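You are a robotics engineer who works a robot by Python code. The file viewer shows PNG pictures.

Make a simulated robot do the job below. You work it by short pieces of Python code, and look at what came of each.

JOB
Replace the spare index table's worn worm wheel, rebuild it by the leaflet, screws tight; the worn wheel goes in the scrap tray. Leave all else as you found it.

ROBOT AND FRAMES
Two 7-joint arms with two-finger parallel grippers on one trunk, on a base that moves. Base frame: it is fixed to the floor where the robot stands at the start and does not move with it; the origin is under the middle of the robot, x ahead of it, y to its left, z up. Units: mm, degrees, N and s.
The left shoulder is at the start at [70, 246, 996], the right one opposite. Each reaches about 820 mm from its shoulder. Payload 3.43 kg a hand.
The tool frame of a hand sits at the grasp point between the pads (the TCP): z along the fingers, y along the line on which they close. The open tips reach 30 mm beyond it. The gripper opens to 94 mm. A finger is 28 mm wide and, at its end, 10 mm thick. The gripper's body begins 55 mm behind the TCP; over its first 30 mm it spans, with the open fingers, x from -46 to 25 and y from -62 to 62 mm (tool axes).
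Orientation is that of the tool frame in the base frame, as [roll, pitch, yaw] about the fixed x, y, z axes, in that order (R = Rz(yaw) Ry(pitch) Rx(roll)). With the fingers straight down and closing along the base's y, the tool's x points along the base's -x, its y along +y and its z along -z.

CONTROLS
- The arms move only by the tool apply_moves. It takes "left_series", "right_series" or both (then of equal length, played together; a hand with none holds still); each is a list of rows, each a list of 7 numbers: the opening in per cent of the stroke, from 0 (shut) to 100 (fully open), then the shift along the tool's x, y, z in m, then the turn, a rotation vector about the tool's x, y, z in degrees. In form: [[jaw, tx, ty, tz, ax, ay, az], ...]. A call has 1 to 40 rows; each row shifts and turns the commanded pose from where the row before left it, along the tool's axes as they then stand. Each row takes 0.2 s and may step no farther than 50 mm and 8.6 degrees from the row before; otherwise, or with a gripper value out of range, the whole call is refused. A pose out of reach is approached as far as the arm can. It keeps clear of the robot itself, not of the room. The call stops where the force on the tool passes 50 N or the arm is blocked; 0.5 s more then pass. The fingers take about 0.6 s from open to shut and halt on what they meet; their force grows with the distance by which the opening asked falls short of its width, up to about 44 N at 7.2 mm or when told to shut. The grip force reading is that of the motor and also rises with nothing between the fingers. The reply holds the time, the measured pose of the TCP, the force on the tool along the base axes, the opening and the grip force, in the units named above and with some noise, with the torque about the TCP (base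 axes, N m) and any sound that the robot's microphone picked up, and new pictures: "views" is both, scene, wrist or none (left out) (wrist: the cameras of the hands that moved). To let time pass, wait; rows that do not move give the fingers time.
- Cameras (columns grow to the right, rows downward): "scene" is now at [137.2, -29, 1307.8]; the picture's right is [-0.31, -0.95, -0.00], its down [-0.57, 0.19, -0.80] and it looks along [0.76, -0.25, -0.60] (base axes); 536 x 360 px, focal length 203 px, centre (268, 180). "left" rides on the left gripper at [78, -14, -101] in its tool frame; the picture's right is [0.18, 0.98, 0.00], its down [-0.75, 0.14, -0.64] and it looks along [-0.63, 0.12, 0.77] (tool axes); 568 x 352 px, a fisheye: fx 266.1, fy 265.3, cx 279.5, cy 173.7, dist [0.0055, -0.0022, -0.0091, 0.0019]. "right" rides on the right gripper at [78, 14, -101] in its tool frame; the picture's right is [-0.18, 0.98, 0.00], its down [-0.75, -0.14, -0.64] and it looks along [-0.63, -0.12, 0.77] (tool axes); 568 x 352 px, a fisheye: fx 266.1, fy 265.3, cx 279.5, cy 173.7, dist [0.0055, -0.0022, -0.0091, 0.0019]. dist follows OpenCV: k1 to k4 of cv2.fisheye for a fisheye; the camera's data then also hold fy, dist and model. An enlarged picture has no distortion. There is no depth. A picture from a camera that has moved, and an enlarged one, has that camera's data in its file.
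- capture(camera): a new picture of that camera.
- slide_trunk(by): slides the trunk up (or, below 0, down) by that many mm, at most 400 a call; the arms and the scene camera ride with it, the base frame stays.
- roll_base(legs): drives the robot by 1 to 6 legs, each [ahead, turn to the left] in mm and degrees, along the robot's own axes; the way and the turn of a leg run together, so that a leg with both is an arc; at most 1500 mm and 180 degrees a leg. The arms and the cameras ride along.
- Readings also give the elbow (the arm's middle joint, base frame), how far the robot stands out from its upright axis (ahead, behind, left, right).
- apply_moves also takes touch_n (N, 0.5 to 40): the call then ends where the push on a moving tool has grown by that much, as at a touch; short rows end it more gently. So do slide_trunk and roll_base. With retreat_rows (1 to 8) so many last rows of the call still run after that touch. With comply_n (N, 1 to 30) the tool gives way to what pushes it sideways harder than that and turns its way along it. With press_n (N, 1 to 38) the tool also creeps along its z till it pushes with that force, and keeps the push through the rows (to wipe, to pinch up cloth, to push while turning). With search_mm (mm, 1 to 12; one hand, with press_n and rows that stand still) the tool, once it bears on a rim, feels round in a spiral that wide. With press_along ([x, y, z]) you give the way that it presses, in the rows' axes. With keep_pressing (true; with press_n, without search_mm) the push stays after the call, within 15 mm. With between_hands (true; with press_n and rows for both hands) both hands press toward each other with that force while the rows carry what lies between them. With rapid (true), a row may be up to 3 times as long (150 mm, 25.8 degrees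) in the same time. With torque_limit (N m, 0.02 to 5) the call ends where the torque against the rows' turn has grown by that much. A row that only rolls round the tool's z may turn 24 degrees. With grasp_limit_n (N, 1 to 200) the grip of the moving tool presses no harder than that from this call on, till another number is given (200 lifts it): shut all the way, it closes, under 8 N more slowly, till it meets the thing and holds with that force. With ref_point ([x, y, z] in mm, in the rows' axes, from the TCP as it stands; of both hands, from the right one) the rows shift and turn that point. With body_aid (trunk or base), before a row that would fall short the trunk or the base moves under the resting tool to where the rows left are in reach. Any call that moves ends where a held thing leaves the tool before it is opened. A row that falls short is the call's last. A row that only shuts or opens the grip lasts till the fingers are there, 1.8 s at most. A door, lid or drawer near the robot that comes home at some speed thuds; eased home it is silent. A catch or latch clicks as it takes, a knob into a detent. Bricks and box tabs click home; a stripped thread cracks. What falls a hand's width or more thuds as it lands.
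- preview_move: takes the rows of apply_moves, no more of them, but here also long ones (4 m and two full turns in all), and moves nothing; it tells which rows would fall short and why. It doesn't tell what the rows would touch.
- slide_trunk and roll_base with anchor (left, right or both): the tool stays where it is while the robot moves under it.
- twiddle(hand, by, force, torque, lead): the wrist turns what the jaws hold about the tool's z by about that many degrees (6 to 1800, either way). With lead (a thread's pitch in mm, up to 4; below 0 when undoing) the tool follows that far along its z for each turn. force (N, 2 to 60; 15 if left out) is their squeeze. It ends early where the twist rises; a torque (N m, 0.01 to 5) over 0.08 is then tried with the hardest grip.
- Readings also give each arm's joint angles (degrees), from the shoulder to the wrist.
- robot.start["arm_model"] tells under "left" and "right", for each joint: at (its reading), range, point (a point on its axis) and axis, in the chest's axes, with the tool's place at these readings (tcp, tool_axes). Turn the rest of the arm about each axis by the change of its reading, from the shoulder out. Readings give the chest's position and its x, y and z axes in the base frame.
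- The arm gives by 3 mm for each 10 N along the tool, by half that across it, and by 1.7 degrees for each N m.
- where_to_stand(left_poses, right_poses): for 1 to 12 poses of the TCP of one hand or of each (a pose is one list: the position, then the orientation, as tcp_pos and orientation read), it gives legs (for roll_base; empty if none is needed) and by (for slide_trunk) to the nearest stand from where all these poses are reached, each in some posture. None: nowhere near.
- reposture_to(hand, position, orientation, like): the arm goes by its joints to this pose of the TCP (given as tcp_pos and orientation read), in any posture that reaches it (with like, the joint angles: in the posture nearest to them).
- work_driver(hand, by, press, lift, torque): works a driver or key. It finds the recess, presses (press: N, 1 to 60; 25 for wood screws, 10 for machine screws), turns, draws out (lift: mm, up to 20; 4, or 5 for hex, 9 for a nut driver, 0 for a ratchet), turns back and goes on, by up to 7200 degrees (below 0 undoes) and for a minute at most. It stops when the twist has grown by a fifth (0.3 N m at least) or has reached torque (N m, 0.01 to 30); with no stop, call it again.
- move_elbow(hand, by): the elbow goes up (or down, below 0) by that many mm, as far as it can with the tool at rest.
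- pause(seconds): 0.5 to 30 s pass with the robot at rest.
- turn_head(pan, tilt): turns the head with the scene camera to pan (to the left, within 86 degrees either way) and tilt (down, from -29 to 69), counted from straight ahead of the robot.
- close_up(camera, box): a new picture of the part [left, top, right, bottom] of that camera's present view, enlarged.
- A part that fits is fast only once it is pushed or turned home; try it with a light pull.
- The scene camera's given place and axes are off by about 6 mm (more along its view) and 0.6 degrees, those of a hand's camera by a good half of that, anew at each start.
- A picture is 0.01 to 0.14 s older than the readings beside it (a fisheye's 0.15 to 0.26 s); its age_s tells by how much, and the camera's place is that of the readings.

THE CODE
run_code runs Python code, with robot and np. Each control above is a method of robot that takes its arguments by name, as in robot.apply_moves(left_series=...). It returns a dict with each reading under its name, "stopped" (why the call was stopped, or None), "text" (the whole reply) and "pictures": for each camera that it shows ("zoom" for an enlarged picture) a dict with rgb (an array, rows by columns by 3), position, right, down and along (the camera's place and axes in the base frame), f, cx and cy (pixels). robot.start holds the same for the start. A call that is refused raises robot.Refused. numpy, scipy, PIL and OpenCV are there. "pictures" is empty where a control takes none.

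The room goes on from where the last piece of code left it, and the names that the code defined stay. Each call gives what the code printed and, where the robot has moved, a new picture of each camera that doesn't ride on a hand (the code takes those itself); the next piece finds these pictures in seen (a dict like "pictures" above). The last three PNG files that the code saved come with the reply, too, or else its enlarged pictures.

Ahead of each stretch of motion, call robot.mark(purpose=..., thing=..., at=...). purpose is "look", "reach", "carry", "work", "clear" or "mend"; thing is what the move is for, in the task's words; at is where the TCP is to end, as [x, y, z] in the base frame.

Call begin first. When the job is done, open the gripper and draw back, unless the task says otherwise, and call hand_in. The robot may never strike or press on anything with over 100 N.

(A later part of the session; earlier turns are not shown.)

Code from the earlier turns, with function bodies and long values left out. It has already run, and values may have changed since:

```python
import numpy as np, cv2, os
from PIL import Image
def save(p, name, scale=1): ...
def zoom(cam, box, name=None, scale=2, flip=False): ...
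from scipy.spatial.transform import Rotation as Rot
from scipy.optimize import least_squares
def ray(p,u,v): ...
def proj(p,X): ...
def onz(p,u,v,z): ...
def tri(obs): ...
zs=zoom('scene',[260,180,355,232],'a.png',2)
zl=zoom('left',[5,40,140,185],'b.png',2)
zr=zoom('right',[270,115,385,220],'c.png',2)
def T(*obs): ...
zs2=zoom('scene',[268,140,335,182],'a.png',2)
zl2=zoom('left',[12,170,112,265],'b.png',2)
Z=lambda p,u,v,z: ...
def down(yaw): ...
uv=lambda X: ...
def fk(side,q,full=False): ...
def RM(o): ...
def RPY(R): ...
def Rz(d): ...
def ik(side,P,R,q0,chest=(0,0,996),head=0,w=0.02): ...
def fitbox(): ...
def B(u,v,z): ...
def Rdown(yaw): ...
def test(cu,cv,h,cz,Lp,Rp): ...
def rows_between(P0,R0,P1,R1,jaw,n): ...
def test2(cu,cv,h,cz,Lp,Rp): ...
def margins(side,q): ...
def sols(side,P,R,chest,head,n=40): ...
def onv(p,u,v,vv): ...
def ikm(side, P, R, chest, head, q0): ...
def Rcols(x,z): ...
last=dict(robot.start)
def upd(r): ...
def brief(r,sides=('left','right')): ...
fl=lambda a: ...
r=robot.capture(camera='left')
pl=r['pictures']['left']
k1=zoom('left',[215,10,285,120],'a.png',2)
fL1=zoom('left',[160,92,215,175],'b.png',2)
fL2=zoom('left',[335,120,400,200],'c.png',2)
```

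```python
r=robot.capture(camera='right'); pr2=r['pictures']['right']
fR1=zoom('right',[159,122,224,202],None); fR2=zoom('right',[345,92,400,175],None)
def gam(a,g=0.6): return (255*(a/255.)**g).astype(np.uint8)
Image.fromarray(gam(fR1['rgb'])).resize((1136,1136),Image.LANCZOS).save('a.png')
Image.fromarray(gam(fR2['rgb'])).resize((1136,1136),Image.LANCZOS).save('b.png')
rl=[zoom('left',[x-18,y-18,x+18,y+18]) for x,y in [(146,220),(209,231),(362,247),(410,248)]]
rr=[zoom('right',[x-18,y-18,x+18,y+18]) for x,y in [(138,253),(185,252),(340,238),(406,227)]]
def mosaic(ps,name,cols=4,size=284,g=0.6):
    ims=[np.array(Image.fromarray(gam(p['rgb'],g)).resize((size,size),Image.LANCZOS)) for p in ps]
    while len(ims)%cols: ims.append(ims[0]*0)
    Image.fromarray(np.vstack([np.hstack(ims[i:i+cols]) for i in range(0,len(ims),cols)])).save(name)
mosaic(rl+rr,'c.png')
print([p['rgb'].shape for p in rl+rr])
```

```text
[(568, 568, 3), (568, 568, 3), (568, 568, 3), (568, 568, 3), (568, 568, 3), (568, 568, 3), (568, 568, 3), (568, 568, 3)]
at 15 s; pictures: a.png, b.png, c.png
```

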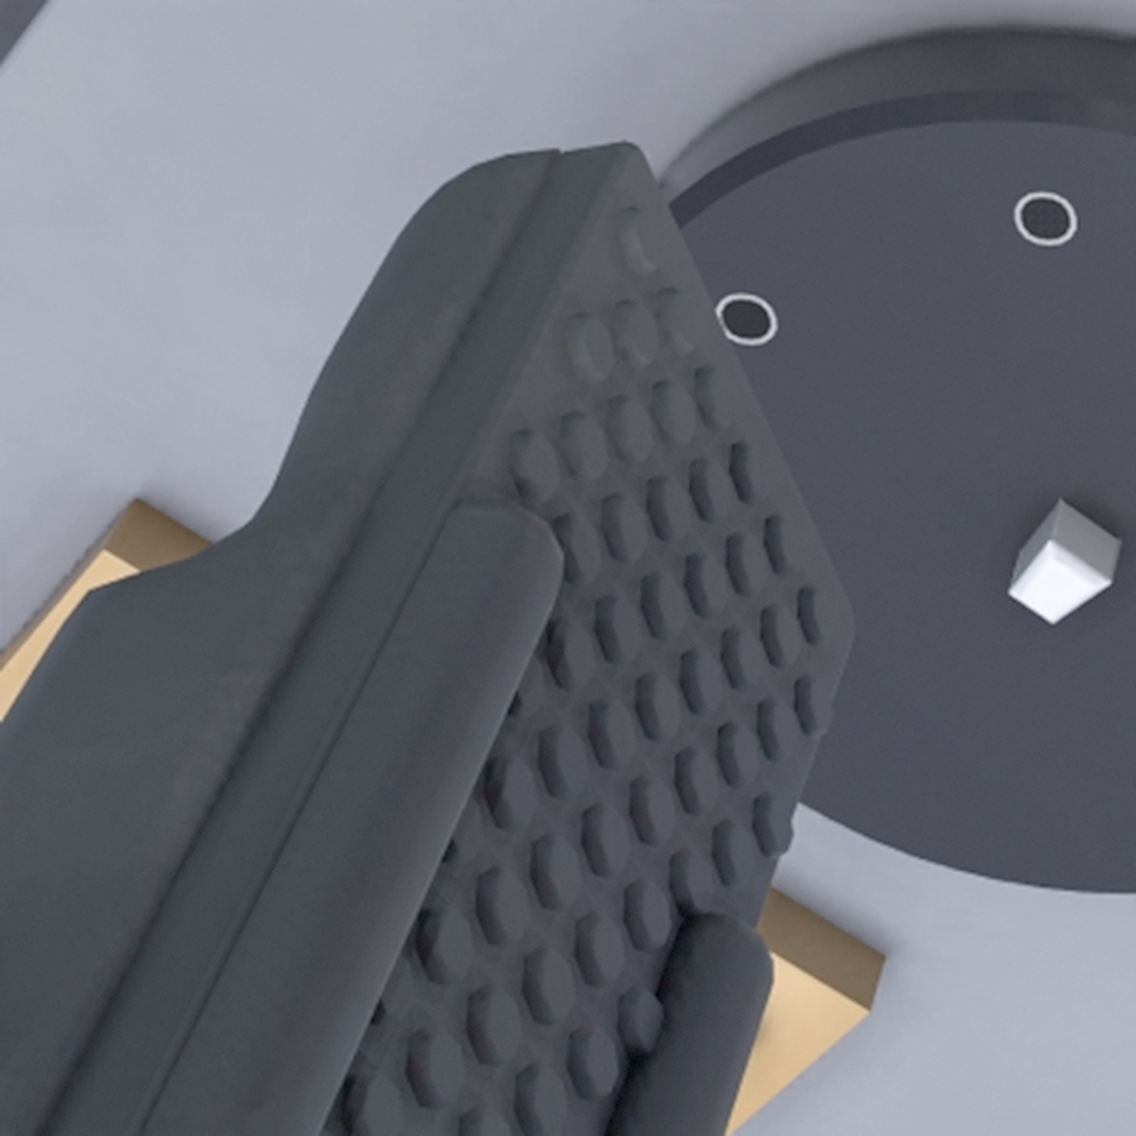

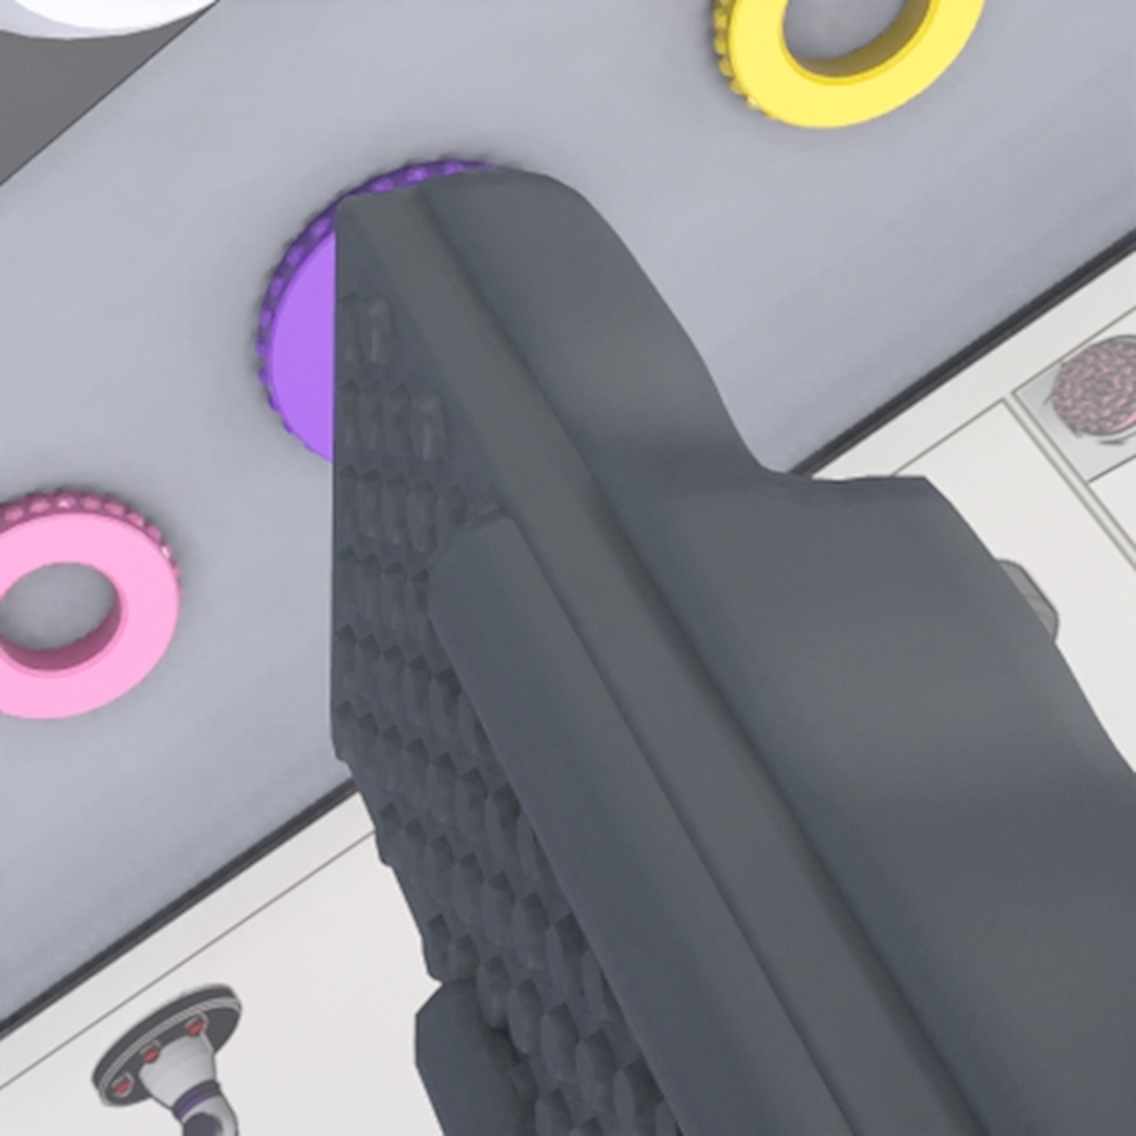

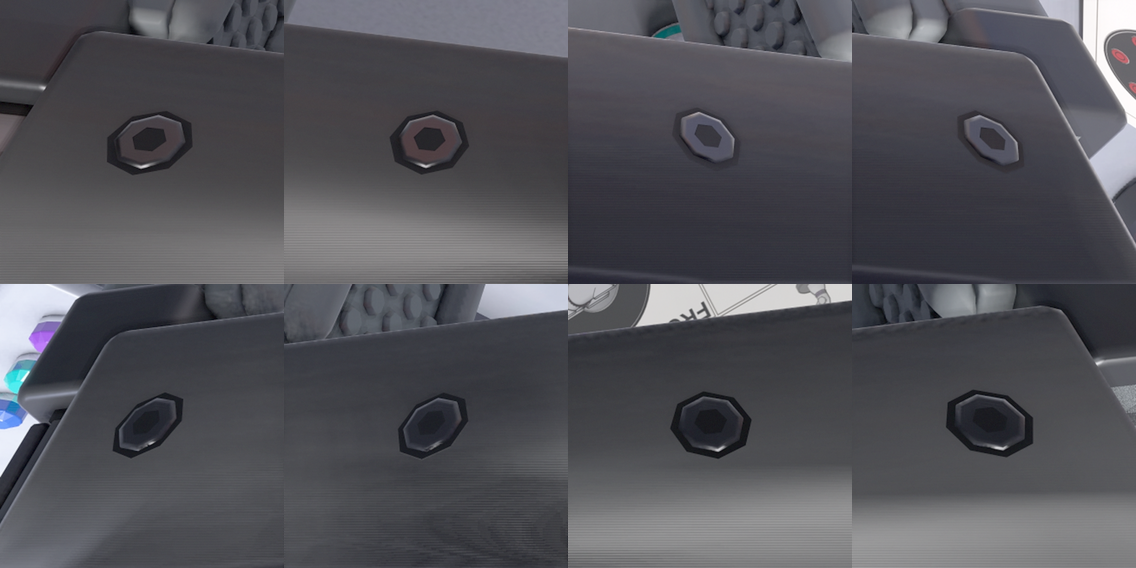

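```python
np.set_printoptions(precision=4)
for i in range(3):
    p=robot.capture(camera='left')['pictures']['left']; print(p['position'],p['right'],p['along'])
for i in range(4):
    r=upd(robot.pause(seconds=0.5)); p=robot.capture(camera='left')['pictures']['left']
    R=RM(r['left_orientation']); print(r['left_tcp_pos'],r['left_orientation'],r['chest position'],r['robot x, y, heading'],p['position'],R.T@(p['position']-r['left_tcp_pos']),R.T@p['along'],r['left_joint angles'])
np.set_printoptions(precision=2)
```

```text
[ 580.8 -336.5 1056.9] [ 0.7408 -0.6717  0.0035] [-0.4289 -0.477  -0.7671]
[ 580.8 -336.5 1056.9] [ 0.7408 -0.6717  0.0035] [-0.4289 -0.477  -0.7671]
[ 580.8 -336.5 1056.9] [ 0.7408 -0.6717  0.0035] [-0.4289 -0.477  -0.7671]
[529.0, -395.0, 955.3] [179.9, -0.2, 37.2] [426.2, -81.0, 1217.9] [425.2, -82.9, -54.9] [ 580.9 -336.4 1056.9] [  77.1236  -15.1211 -101.358 ] [-0.6327  0.1193  0.7651] [79.4, 3.9, 85.7, 105.2, -67.6, -106.9, 47.9]
[529.0, -395.0, 955.3] [179.9, -0.2, 37.2] [426.2, -81.0, 1217.9] [425.2, -82.9, -54.9] [ 580.9 -336.4 1056.9] [  77.1236  -15.1211 -101.358 ] [-0.6328  0.1194  0.7651] [79.4, 3.9, 85.7, 105.2, -67.6, -106.9, 47.9]
[529.0, -395.0, 955.3] [179.9, -0.2, 37.2] [426.2, -81.0, 1217.9] [425.2, -82.8, -54.9] [ 580.9 -336.4 1056.9] [  77.1236  -15.1211 -101.358 ] [-0.6328  0.1194  0.7651] [79.4, 3.9, 85.7, 105.2, -67.6, -106.9, 47.9]
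[529.0, -395.0, 955.3] [179.9, -0.2, 37.2] [426.2, -81.0, 1217.9] [425.2, -82.8, -54.9] [ 580.9 -336.4 1056.9] [  77.1236  -15.1211 -101.358 ] [-0.6328  0.1194  0.765 ] [79.4, 3.9, 85.7, 105.2, -67.6, -106.9, 47.9]
at 17 s; pictures: scene
```

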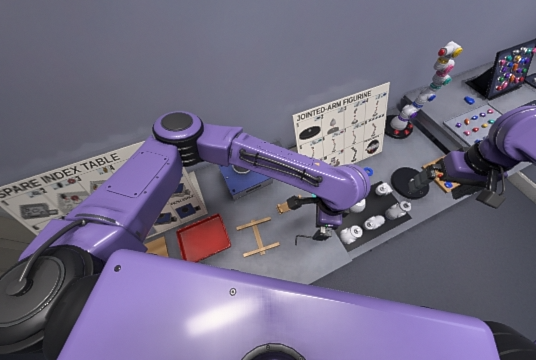

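```python
def mountR(side):
    az=np.radians(10.65)*(1 if side=='left' else -1); t=np.radians(40)
    right=np.array([np.sin(az),np.cos(az),0]); h=np.array([-np.cos(az),np.sin(az),0])
    along=h*np.sin(t)+np.array([0,0,np.cos(t)]); dn=np.cross(along,right)
    return np.stack([right,dn,along],1)
MM={'left':(np.array([77.7,-14.4,-101.3]),mountR('left')),'right':(np.array([77.7,14.4,-101.3]),mountR('right'))}
def camR(p):
    R=np.stack([p['right'],p['down'],p['along']],1).astype(float); u,s,vt=np.linalg.svd(R); return u@vt
def toolpose(p,side):
    m,M=MM[side]; R=camR(p)@M.T; return np.array(p['position'])-R@m,R
def pose(side):
    return toolpose(robot.capture(camera=side)['pictures'][side],side)
for s in ('left','right'):
    P,R=pose(s); print(s,P,RPY(R),last[s+'_tcp_pos'],last[s+'_orientation'])
DEL={c:np.zeros(6) for c in ('left','right','scene')}
def corr(p,cam,d=None):
    d=DEL[cam] if d is None else d
    Rc=camR(p); R2=Rc@Rot.from_rotvec(np.radians(d[3:])).as_matrix(); q=dict(p)
    q['position']=np.array(p['position'])+Rc@d[:3]; q['right'],q['down'],q['along']=R2.T; return q
def px(u,v,s=2): return ((u+0.5)/s-0.5,(v+0.5)/s-0.5)
TOOLOBS=[('left',fL1,'c',1,-1,px(719,183)),('left',fL1,'c',-1,-1,px(729,712)),('left',fL2,'c',1,1,px(405,151)),('left',fL2,'c',-1,1,px(193,628)),
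 ('right',fR1,'c',1,-1,px(636,142)),('right',fR1,'c',-1,-1,px(856,618)),('right',fR2,'c',1,1,px(338,203)),('right',fR2,'c',-1,1,px(331,750))]
for cam,pp,uvs in (('left',rl,[(149,139),(143,139),(139,136),(139,138)]),('right',rr,[(149,140),(149,140),(143,136),(138,135)])):
    for p,(k,sy),(u,v) in zip(pp,[('o',-1),('i',-1),('i',1),('o',1)],uvs): TOOLOBS.append((cam,p,k,1,sy,px(u,v,0.5)))
OBS=[]
def ob(name,cam,p,u,v,s=2,sig=1.0): OBS.append((name,cam,{k:v_ for k,v_ in p.items() if k!='rgb'},px(u,v,s),sig))
for n,a_,b_,c_ in [('klong',(978,567),(163,660),(260,179)),('kshort',(632,499),(459,834),(796,381)),('k5',(820,490),(305,774),(466,362)),('cr1',(871,250),(277,930),(91,808)),('cr2',(572,245),(492,1005),(589,868))]:
    ob(n,'scene',zs,*a_);ob(n,'left',zl,*b_);ob(n,'right',zr,*c_)
for n,a_,b_ in [('FR',(716,405),(429,424)),('FL',(183,409),(942,546)),('BR',(637,187),(519,611)),('BL',(158,190),(951,700))]:
    ob(n,'scene',zs2,*a_);ob(n,'left',zl2,*b_)
ob('klong','left',k1,597,1041,sig=2);ob('kshort','left',k1,374,141,sig=2);ob('k5','left',k1,643,672)
PTS={}
def bundle(show=True):
    names=sorted({o[0] for o in OBS}); cams=['left','right','scene']
    X0=[tri([(corr(o[2],o[1]),*o[3]) for o in OBS if o[0]==n])[0] for n in names]
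    x0=np.r_[np.concatenate([DEL[c] for c in cams]),[14,47,30,25,-60,40,24],np.concatenate(X0)]
    def f(x,det=False):
        D={c:x[6*i:6*i+6] for i,c in enumerate(cams)}; g=x[18:25]; X=dict(zip(names,x[25:].reshape(-1,3))); res=[];lab=[]
        for cam,p,k,sx,sy,uv_ in TOOLOBS:
            P,R=toolpose(p,cam)
            L={'c':[sx*g[0],sy*g[1],g[2]],'o':[g[3],sy*g[5],g[4]],'i':[g[3],sy*g[6],g[4]]}[k]
            e=proj(corr(p,cam,D[cam]),P+R@np.array(L))-uv_; res+=list(e/(1.5 if k=='c' else 2)); lab.append((cam,k,e.round(1)))
        for n,cam,p,uv_,sig in OBS:
            e=proj(corr(p,cam,D[cam]),X[n])-uv_; dist=np.linalg.norm(X[n]-p['position'])
            res+=list(e/np.hypot(sig,0.25*p['f']/dist)); lab.append((n,cam,e.round(1)))
        for c in cams: res+=list(D[c][:3]/(2.2 if c!='scene' else 4))+list(D[c][3:]/(0.25 if c!='scene' else 0.4))
        res+=[(g[0]-14)/1,(g[1]-46.9)/1.0,(g[2]-30)/0.5,(g[3]-25)/2]
        return lab if det else np.array(res)
    s=least_squares(f,x0,loss='soft_l1',f_scale=2)
    for i,c in enumerate(cams): DEL[c]=s.x[6*i:6*i+6].copy()
    PTS.update(dict(zip(names,s.x[25:].reshape(-1,3))))
    sd=np.sqrt(np.diag(np.linalg.inv(s.jac.T@s.jac)))
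    print('cost',s.cost,len(s.fun),'geom',s.x[18:25])
    for i,c in enumerate(cams): print(c,DEL[c],'+-',sd[6*i:6*i+6])
    if show:
        print(f(s.x,True)); print(PTS)
bundle()
```

```text
left [ 528.04 -394.92  955.47] [179.82  -0.13  37.15] [529.0, -395.0, 955.3] [179.9, -0.2, 37.2]
right [ 367.22 -623.13 1051.16] [179.97   0.05 125.2 ] [367.2, -625.3, 1050.9] [-179.9, 0.2, 125.2]
cost 33.406717826081085 106 geom [ 13.71  47.67  30.18  24.39 -63.48  39.25  21.58]
left [ 1.5  -0.07 -5.42  0.1   0.18  0.18] +- [0.23 0.44 1.02 0.14 0.09 0.05]
right [ 1.18 -1.53 -3.45  0.    0.05  0.05] +- [0.23 0.43 1.01 0.13 0.08 0.06]
scene [-1.92 -2.3   4.87  0.12  0.08 -0.1 ] +- [2.95 2.87 2.34 0.22 0.21 0.24]
[('left', 'c', array([0.1, 2.2])), ('left', 'c', array([ 1.1, -0.3])), ('left', 'c', array([-0.1, -0.8])), ('left', 'c', array([1.2, 1.3])), ('right', 'c', array([0.3, 0.4])), ('right', 'c', array([1.4, 4.5])), ('right', 'c', array([-0.1, -1.5])), ('right', 'c', array([  0.8, -11.3])), ('left', 'o', array([-1. ,  0.4])), ('left', 'i', array([ 0.7, -0.5])), ('left', 'i', array([-0.6, -1.1])), ('left', 'o', array([-0. ,  0.5])), ('right', 'o', array([-0.3, -2.1])), ('right', 'i', array([-0.6, -1.5])), ('right', 'i', array([1.1, 3. ])), ('right', 'o', array([-0.9,  1.2])), ('klong', 'scene', array([ 0.1, -0.1])), ('klong', 'left', array([ 0.6, -0.9])), ('klong', 'right', array([-0.6,  0.9])), ('kshort', 'scene', array([-0.9,  0.7])), ('kshort', 'left', array([-1.1, -0.8])), ('kshort', 'right', array([-0.9,  0.5])), ('k5', 'scene', array([ 0.1, -0. ])), ('k5', 'left', array([-0.4,  0.4])), ('k5', 'right', array([-0.9,  0. ])), ('cr1', 'scene', array([-0. , -0.7])), ('cr1', 'left', array([ 0.4, -1.7])), ('cr1', 'right', array([-0. ,  0.2])), ('cr2', 'scene', array([ 0.3, -1.2])),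 ('cr2', 'left', array([ 0.5, -0.5])), ('cr2', 'right', array([ 0.1, -0.5])), ('FR', 'scene', array([0. , 0.1])), ('FR', 'left', array([-0. ,  0.1])), ('FL', 'scene', array([0.2, 0.4])), ('FL', 'left', array([0. , 0.5])), ('BR', 'scene', array([0.1, 0.2])), ('BR', 'left', array([0. , 0.3])), ('BL', 'scene', array([0.1, 0.1])), ('BL', 'left', array([0. , 0.2])), ('klong', 'left', array([-1.6, -0.2])), ('kshort', 'left', array([-0.7, -1.4])), ('k5', 'left', array([-0.7, -0.7]))]
{'BL': array([ 907.13, -329.88,  860.55]), 'BR': array([ 866.19, -460.21,  860.61]), 'FL': array([ 798.08, -295.98,  859.24]), 'FR': array([ 757.55, -427.07,  859.21]), 'cr1': array([ 606.28, -457.07,  801.05]), 'cr2': array([ 640.86, -364.62,  800.18]), 'k5': array([ 515.14, -378.45,  804.9 ]), 'klong': array([ 477.36, -406.54,  802.6 ]), 'kshort': array([ 531.25, -325.24,  801.89])}
at 17 s; pictures: none, as the robot has not moved
```

```python
TOOLOBS=[o for i,o in enumerate(TOOLOBS) if i!=7]; bundle(False)
from scipy.spatial.transform import Slerp
JAW={'left':100.,'right':100.}
def plan(P0,R0,j0,wps,v=40.,w=7.5,blend=0.8,n=None,ease=True):
    Ps=[np.array(P0,float)]+[np.array(x[0],float) for x in wps]; Rs=[R0]+[x[1] for x in wps]; js=[j0]+[x[2] for x in wps]
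    ts=[0]
    for i in range(len(wps)):
        sp=wps[i][3] if len(wps[i])>3 else v
        ts.append(ts[-1]+max(np.linalg.norm(Ps[i+1]-Ps[i])/sp,np.degrees(Rot.from_matrix(Rs[i].T@Rs[i+1]).magnitude())/w,0.05))
    ts=np.array(ts); sl=Slerp(ts,Rot.from_matrix(np.array(Rs))); Tt=ts[-1]
    b=blend if ease else 0
    N=max(int(np.ceil(Tt+2*b-1e-6)),1) if n is None else n
    out=[]
    for k in range(1,N+1):
        t=-b+(Tt+2*b)*k/N; tt=np.clip(t+np.linspace(-b,b,9),0,Tt)
        P=np.array([np.interp(tt,ts,[p[i] for p in Ps]).mean() for i in range(3)]); R=sl(tt).mean().as_matrix()
        out.append((P,R,float(np.interp(np.clip(t,0,Tt),ts,js))))
    return out
def torows(P0,R0,path):
    rows=[]
    for P,R,j in path:
        rows.append([round(j,2)]+fl(R0.T@(P-P0)/1000)+fl(np.degrees(Rot.from_matrix(R0.T@R).as_rotvec()))); P0,R0=P,R
    return rows
def mk(side,wps,**kw):
    P0,R0=pose(side); return torows(P0,R0,plan(P0,R0,JAW[side],wps,**kw))
def do(left=None,right=None,quiet=False,**kw):
    a={}
    if left and right:
        n=max(len(left),len(right)); left=left+[[left[-1][0],0,0,0,0,0,0]]*(n-len(left)); right=right+[[right[-1][0],0,0,0,0,0,0]]*(n-len(right))
    if left: a['left_series']=left; JAW['left']=left[-1][0]
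    if right: a['right_series']=right; JAW['right']=right[-1][0]
    r=upd(robot.apply_moves(**a,**kw)); sd=[s for s in ('left','right') if s+'_series' in a]
    if not quiet:
        brief(r,sd)
        for s in sd:
            P,R=pose(s); print('  cam-pose',s,P,RPY(R))
    return r
def pv(left=None,right=None):
    a={}
    if left and right:
        n=max(len(left),len(right)); left=left+[[left[-1][0],0,0,0,0,0,0]]*(n-len(left)); right=right+[[right[-1][0],0,0,0,0,0,0]]*(n-len(right))
    if left: a['left_series']=left
    if right: a['right_series']=right
    t=robot.preview_move(**a)['text']; print('preview',len(left or right),'rows:',t); return t.startswith('every row')
k1c=corr(k1,'left')
kt=onz(k1c,*px(597,1043),804.9); kb=onz(k1c,*px(684,360),804.9); ks=onz(k1c,*px(374,146),804.9); ks2=onz(k1c,*px(570,191),804.9)
kd=(kb-kt)/np.linalg.norm(kb-kt); print(kt,kb,ks,np.degrees(np.arctan2(kd[1],kd[0])),'long',(ks-kt)@kd,(ks2-kt)@kd,'short',np.cross(kd,ks-kt)[2])
Rk=Rcols(kd,[0,0,-1]); Pk=kt+24*kd; Pk[2]=831
robot.mark(purpose='reach',thing='hex key',at=fl(Pk))
rows=mk('left',[(Pk+[0,0,45],Rk,30),(Pk+[0,0,14],Rk,25,25)])
if pv(left=rows): r=do(left=rows); print(Pk+[0,0,14],RPY(Rk))
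k2=zoom('left',[225,10,345,190],'a.png',2)
```

```text
cost 19.49974594374765 104 geom [ 13.58  47.62  30.18  24.37 -63.52  39.07  21.48]
left [ 1.51  0.14 -5.15  0.18  0.18  0.17] +- [0.23 0.45 1.04 0.15 0.09 0.05]
right [ 1.2  -1.38 -3.14  0.01  0.03  0.1 ] +- [0.23 0.43 1.03 0.13 0.08 0.06]
scene [-1.89 -2.59  5.83  0.09  0.1  -0.11] +- [2.95 2.89 2.4  0.22 0.21 0.24]
[ 478.46 -406.34  804.9 ] [ 540.82 -359.6   804.9 ] [ 531.5  -325.87  804.9 ] 36.852724674177956 long 90.70202331427771 90.5835650591124 short 32.58242846473958
preview 5 rows: every row is in reach
t=18.9 stopped=None
 left: P=[498.1, -392.0, 845.0] O=[179.9, 0.1, 36.6] F=[-0.2, 0.0, -0.4] T=[0.01, 0.01, 0.0] w=24.3 gf=0.0 q=[66.4, -1.8, 77.7, 95.0, -85.1, -97.7, 42.5]
 {"left joints allow a turn about the tool's z of": [210.0, -130.0], 'robot x, y, heading': [425.2, -82.8, -54.9], 'chest position': [425.3, -81.7, 1217.1]}
  cam-pose left [ 497.78 -392.46  844.83] [179.87   0.15  36.64]
[ 497.67 -391.94  845.  ] [180.     0.    36.85]
at 19 s; pictures: scene, a.png
```

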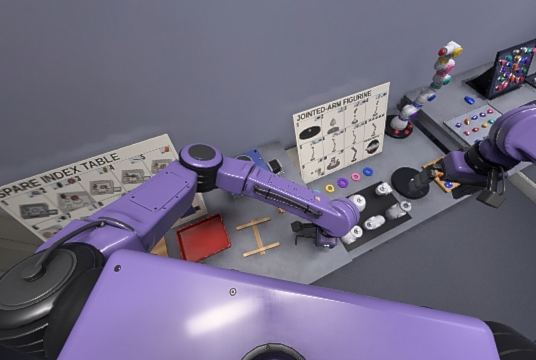

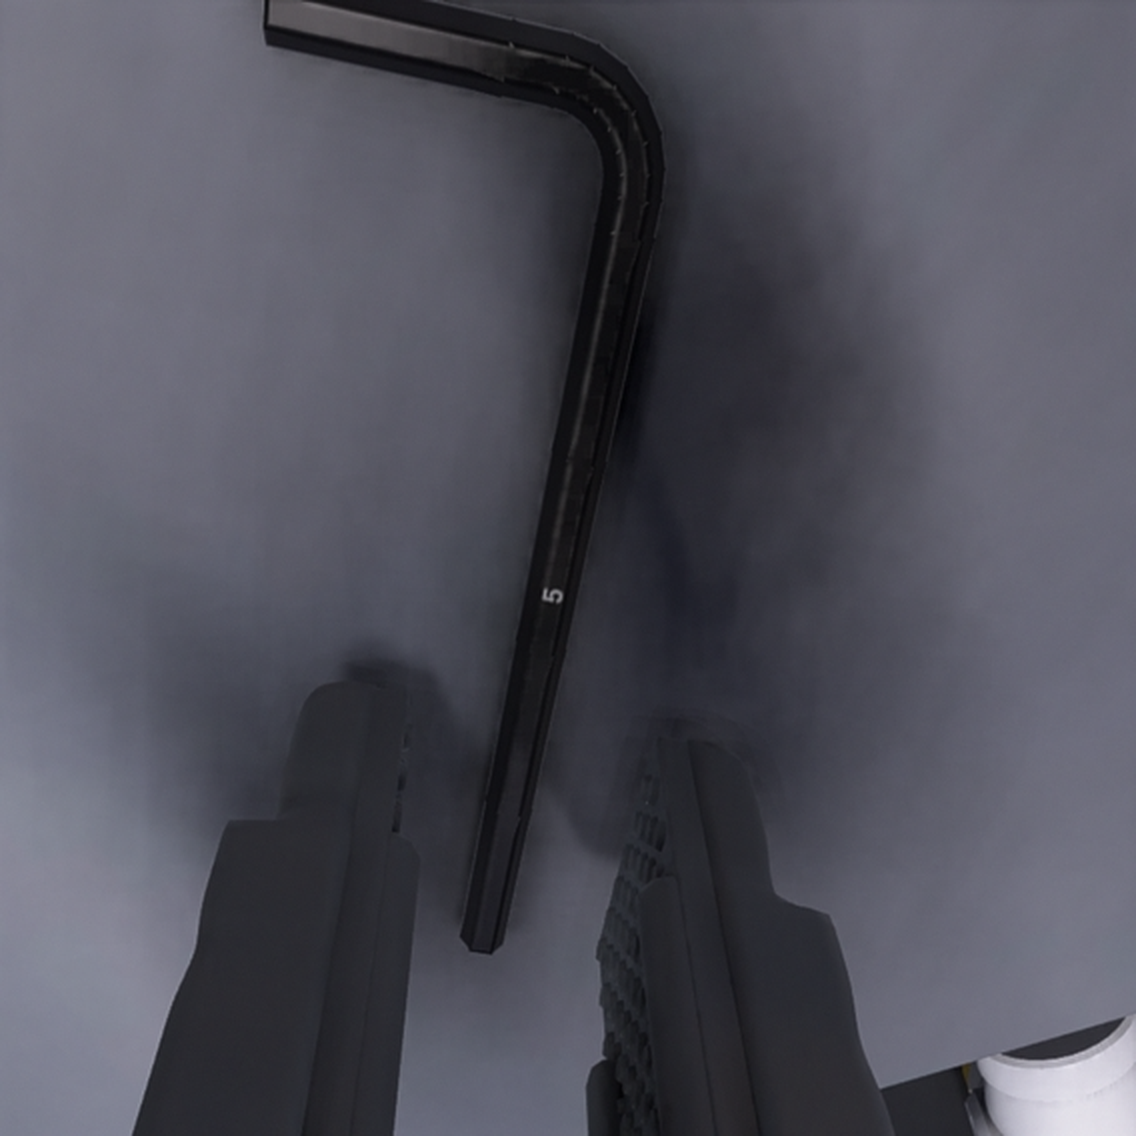

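```python
ob('klong','left',k2,482,941,sig=2); ob('k5','left',k2,553,596); bundle(False); print(PTS['k5'],PTS['klong'],PTS['cr1'])
P,R=pose('left'); k2c=corr(k2,'left')
for u,v in [(482,952),(553,596),(624,245),(268,12)]: print(R.T@(onz(k2c,*px(u,v),PTS['k5'][2])-P))
```

```text
cost 24.897791978520168 108 geom [ 13.6   47.69  30.19  24.08 -63.41  39.37  21.65]
left [ 1.34  0.14 -5.39  0.17  0.24  0.17] +- [0.21 0.41 0.91 0.11 0.08 0.05]
right [ 1.39 -1.41 -3.36 -0.02 -0.03  0.11] +- [0.22 0.4  0.91 0.11 0.07 0.06]
scene [-1.74 -2.72  5.82  0.09  0.09 -0.11] +- [2.94 2.9  2.34 0.22 0.21 0.24]
[ 515.58 -378.82  804.77] [ 477.85 -406.95  802.29] [ 607.1  -457.74  800.4 ]
[-24.17   0.6   40.13]
[22.57  0.37 40.01]
[55.75  0.29 39.92]
[ 66.99 -32.31  39.82]
at 19 s; pictures: none, as the robot has not moved
```

```python
Pk=P+R@np.array([0,0.4,0]); Pk[2]=830.7
r=do(left=mk('left',[(Pk,Rk,18,5)],ease=False),touch_n=3)
if r['stopped'] is None:
    r=do(left=[[0,0,0,0,0,0,0]])
    PkL,RkL=pose('left')
k3=zoom('left',[215,0,345,190],'a.png',2)
```

```text
t=20.0 stopped=None
 left: P=[498.7, -392.5, 830.1] O=[179.9, -0.1, 37.2] F=[-0.2, 0.3, 0.2] T=[0.02, 0.02, 0.0] w=17.4 gf=0.0 q=[65.3, -2.1, 76.5, 93.3, -86.9, -95.8, 41.6]
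 {"left joints allow a turn about the tool's z of": [210.0, -130.0], 'robot x, y, heading': [425.2, -82.8, -54.9], 'chest position': [425.2, -81.8, 1217.2]}
  cam-pose left [ 497.76 -392.97  829.55] [179.92   0.02  37.18]
t=20.5 stopped=None
 left: P=[498.7, -392.7, 829.9] O=[179.9, -0.1, 37.2] F=[0.3, 1.1, 0.8] T=[0.0, 0.03, 0.02] w=4.3 gf=44.3 q=[65.3, -2.1, 76.5, 93.2, -86.9, -95.8, 41.6]
 {"left joints allow a turn about the tool's z of": [210.0, -130.0], 'robot x, y, heading': [425.2, -82.9, -54.9], 'chest position': [425.2, -81.7, 1217.2]}{'left_mean force': [-0.11, -0.1, 0.12], 'right_mean force': [0.14, -0.22, -0.08]}
  cam-pose left [ 497.81 -393.1   829.38] [179.93  -0.03  37.18]
at 21 s; pictures: scene, a.png
```

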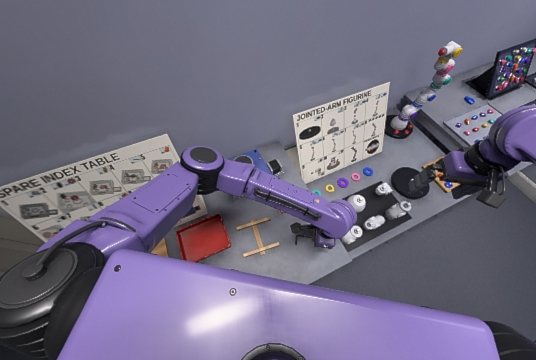

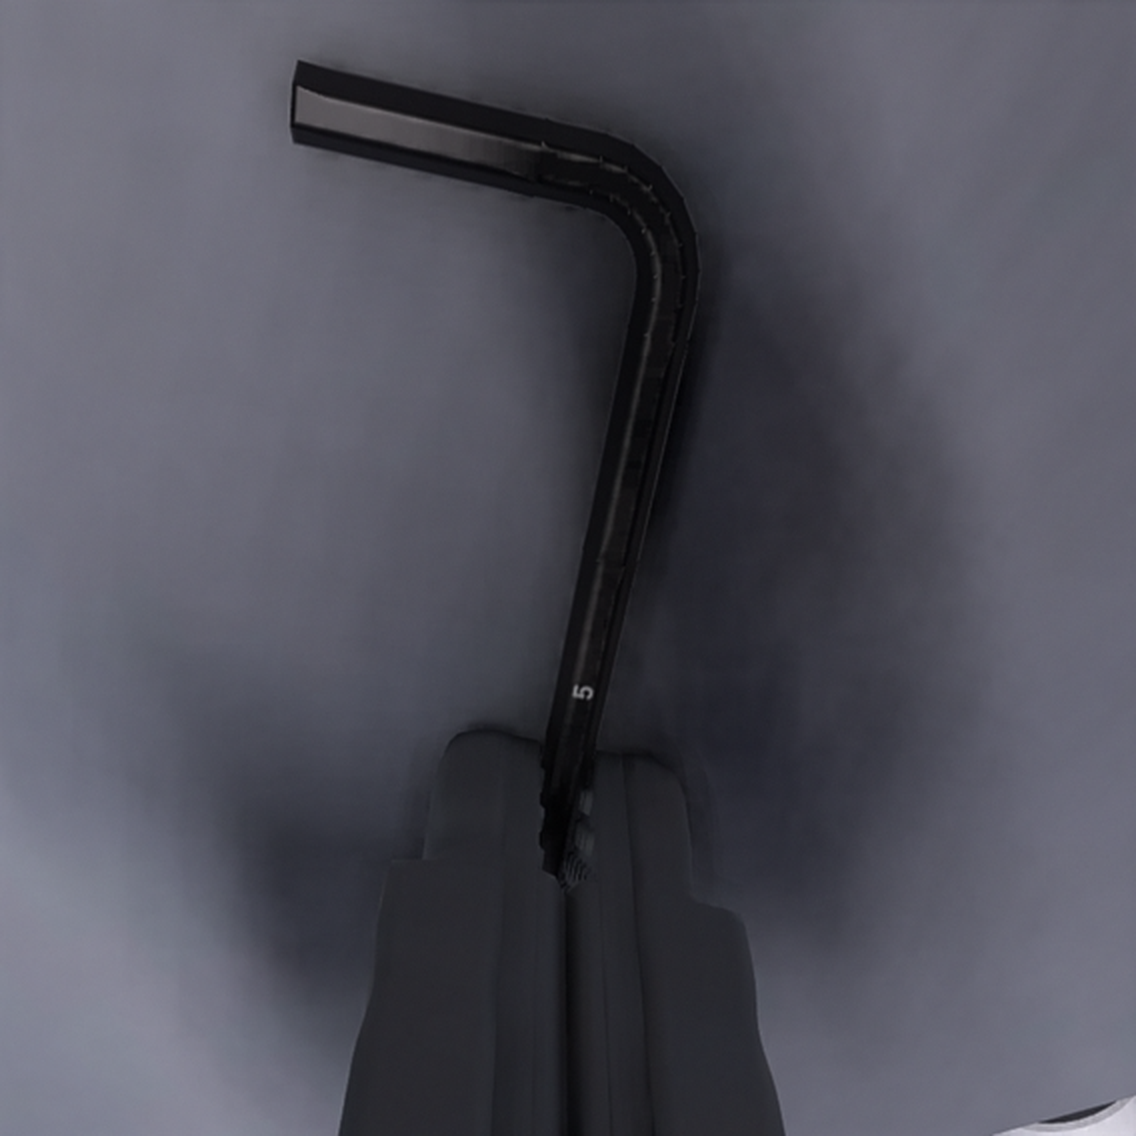

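```python
k3c=corr(k3,'left')
KL=[RkL.T@(onz(k3c,*px(u,v),PTS['k5'][2])-PkL) for u,v in [(583,692),(663,340),(296,106),(540,165)]]; print(KL)
ch=np.array(last['chest position']); H=last['robot x, y, heading'][2]; RH=Rz(H)
for kp in ([400,30,-220],[420,0,-230]):
  for ang in (70,90):
   for tilt in (30,45):
    hd=np.array([np.cos(np.radians(ang)),np.sin(np.radians(ang)),0]); t=np.radians(tilt)
    d=hd*np.cos(t)-np.array([0,0,np.sin(t)]); zL=-hd*np.sin(t)-np.array([0,0,np.cos(t)])
    RL=Rcols(-d,zL); PL=np.array(kp)-27*zL
    q,e=ikm('left',PL,RL,(0,0,0),0,[110,20,60,100,-50,-60,130])
    RR=Rcols(np.cross([0,0,1],hd),d); PR=np.array(kp)-d*70
    q2,e2=ikm('right',PR,RR,(0,0,0),0,[100,60,60,110,-20,-70,40])
    print(kp,ang,tilt,'L',q.round(),round(e,1),'R',q2.round(),round(e2,1))
```

```text
[array([22.68, -0.09, 24.62]), array([56.19,  0.45, 24.64]), array([ 67.18, -32.16,  24.6 ]), array([ 66.89, -12.39,  24.63])]
[400, 30, -220] 70 30 L [114.  40.  59. 115. -38. -57. 139.] 0.0 R [124.  49.  37. 139. -24.  12.  19.] 0.0
[400, 30, -220] 70 45 L [102.  48.  65. 113. -29. -56. 124.] 0.0 R [ 94.  55.  79. 137. -95. -46. 120.] 0.0
[400, 30, -220] 90 30 L [135.  30.  37. 124. -31. -30. 142.] 0.0 R [ 98.  58.  65. 124. -35. -29.  33.] 0.0
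[400, 30, -220] 90 45 L [114.  52.  53. 125. -46. -33. 142.] 0.0 R [115.  47.  57. 125. -47. -34.  60.] 0.0
[420, 0, -230] 70 30 L [110.  33.  61. 108. -37. -56. 139.] 0.0 R [ 82.  69.  77. 136. -98. -21.  92.] 0.0
[420, 0, -230] 70 45 L [ 99.  41.  68. 107. -30. -55. 125.] 0.0 R [ 98.  60.  72. 134. -89. -40. 108.] 0.0
[420, 0, -230] 90 30 L [130.  23.  41. 117. -29. -29. 142.] 0.0 R [ 95.  61.  67. 120. -29. -35.  27.] 0.0
[420, 0, -230] 90 45 L [110.  44.  55. 119. -45. -30. 142.] 0.0 R [111.  53.  60. 122. -44. -40.  55.] 0.0
at 21 s; pictures: none, as the robot has not moved
```

```python
def handover_frames(kp=(420,20,-230),tilt=45):
    ch=np.array(last['chest position']); RH=Rz(last['robot x, y, heading'][2])
    hd=np.array([0,1.,0]); t=np.radians(tilt); d=hd*np.cos(t)-np.array([0,0,np.sin(t)]); zL=-hd*np.sin(t)-np.array([0,0,np.cos(t)])
    RL=RH@Rcols(-d,zL); PL=ch+RH@(np.array(kp)-27*zL); RR=RH@Rcols([-1,0,0],d)
    return PL,RL,RR,RH@d
PLh,RLh,RRh,dh=handover_frames()
corner=PLh+RLh@np.array([67,0.3,27.1])
P0,R0=pose('left')
Rm=RH@Rot.from_euler('x',-12,degrees=True).as_matrix()@Rdown(0)
wl=[(P0+[0,0,70],R0,0,30),(ch+RH@np.array([380,-10,-245]),Rm,0),(PLh,RLh,0)]
rl_=mk('left',wl); n=len(rl_)
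Pr0,Rr0=pose('right')
pr_=plan(Pr0,Rr0,100,[(corner-dh*75,RRh,30)],n=16)
rr_=[[100,0,0,0,0,0,0]]*(n-16)+torows(Pr0,Rr0,pr_)
robot.mark(purpose='carry',thing='hex key',at=fl(PLh))
if pv(rl_,rr_): r=do(rl_,rr_); print(PLh,RPY(RLh),corner-dh*75,RPY(RRh))
save(robot.capture(camera='left')['pictures']['left'],'a.png',2); save(robot.capture(camera='right')['pictures']['right'],'b.png',2)
```

```text
preview 29 rows: every row is in reach
t=26.9 stopped=None
 left: P=[698.3, -403.2, 1007.5] O=[179.6, -44.8, -144.4] F=[-0.9, 0.2, -0.4] T=[0.0, -0.03, -0.01] w=4.3 gf=43.9 q=[74.5, 54.3, 93.2, 119.7, -64.1, -54.6, 159.8]
 right: P=[601.7, -473.4, 1085.4] O=[135.2, 0.2, 125.2] F=[0.2, -0.9, -0.2] T=[-0.02, 0.01, 0.02] w=28.0 gf=0.1 q=[108.5, 61.6, 70.2, 123.0, -40.7, -53.5, 59.7]
 {"left joints allow a turn about the tool's z of": [340.0, -120.0], "right joints allow a turn about the tool's z of": [190.0, -250.0], 'robot x, y, heading': [425.2, -82.9, -54.9], 'chest position': [425.3, -82.2, 1220.5]}
  cam-pose left [ 699.8  -403.13 1006.33] [ 179.69  -44.83 -144.62]
  cam-pose right [ 601.11 -471.97 1086.13] [135.13   0.13 125.3 ]
[ 698.69 -402.84 1006.29] [-180.   -45.  -144.9] [ 600.69 -471.35 1087.54] [135.    0.  125.1]
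at 27 s; pictures: scene, a.png, b.png
```

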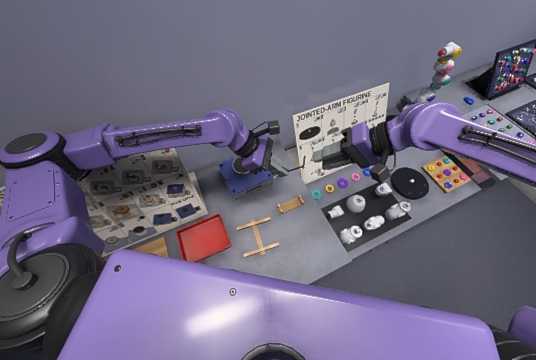

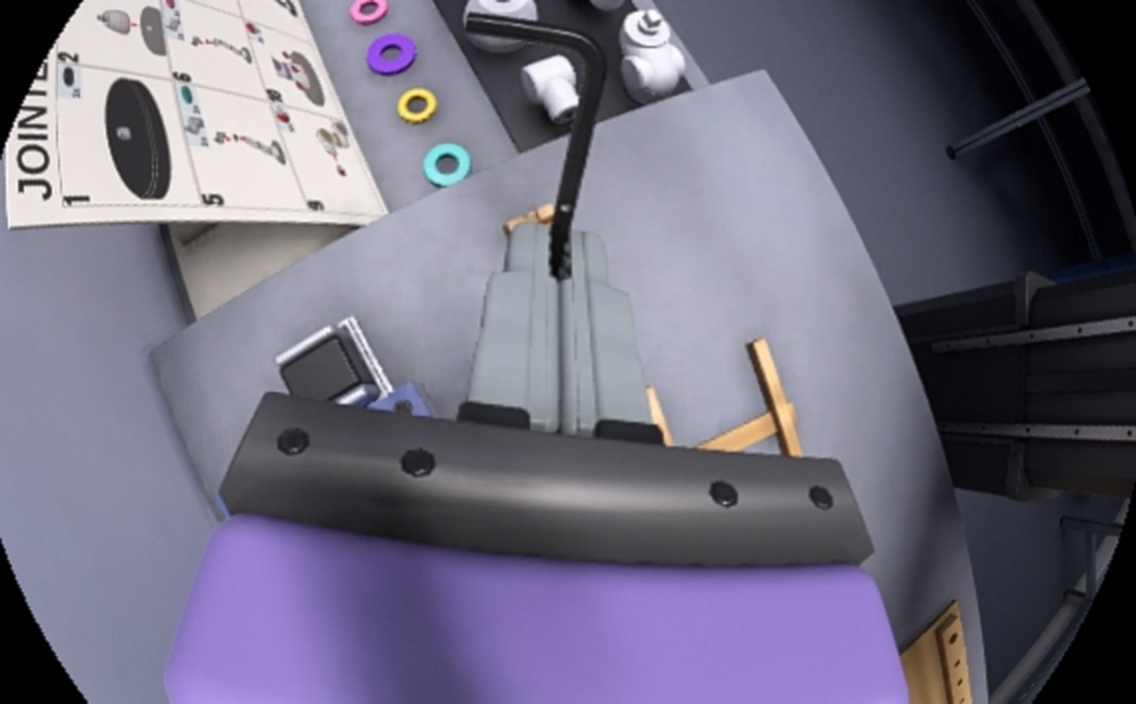

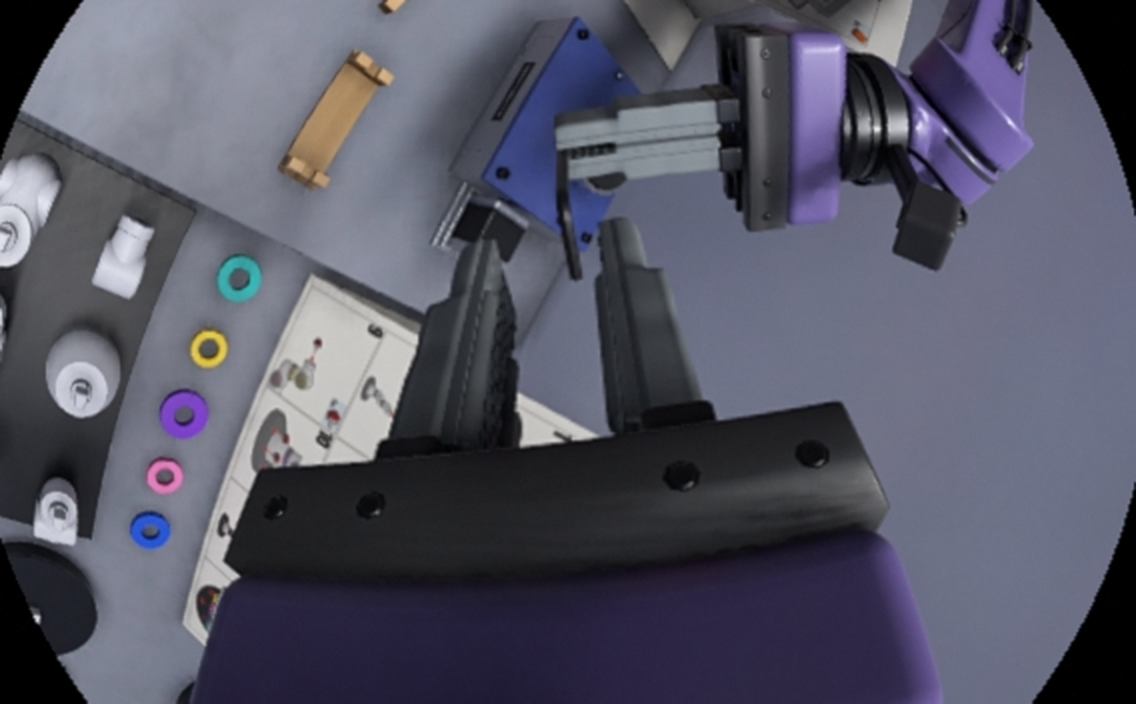

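```python
k4=zoom('left',[215,0,345,190],None); k5=zoom('right',[255,50,330,150],None)
def show(p,name,g=0.7,s=2): Image.fromarray(gam(p['rgb'],g)).resize((p['rgb'].shape[1]*s,p['rgb'].shape[0]*s),Image.LANCZOS).save(name)
show(k4,'a.png');show(k5,'b.png')
u1=zoom('right',[130,5,325,130],None); show(u1,'c.png')
```

```text
at 27 s; pictures: a.png, b.png, c.png
```

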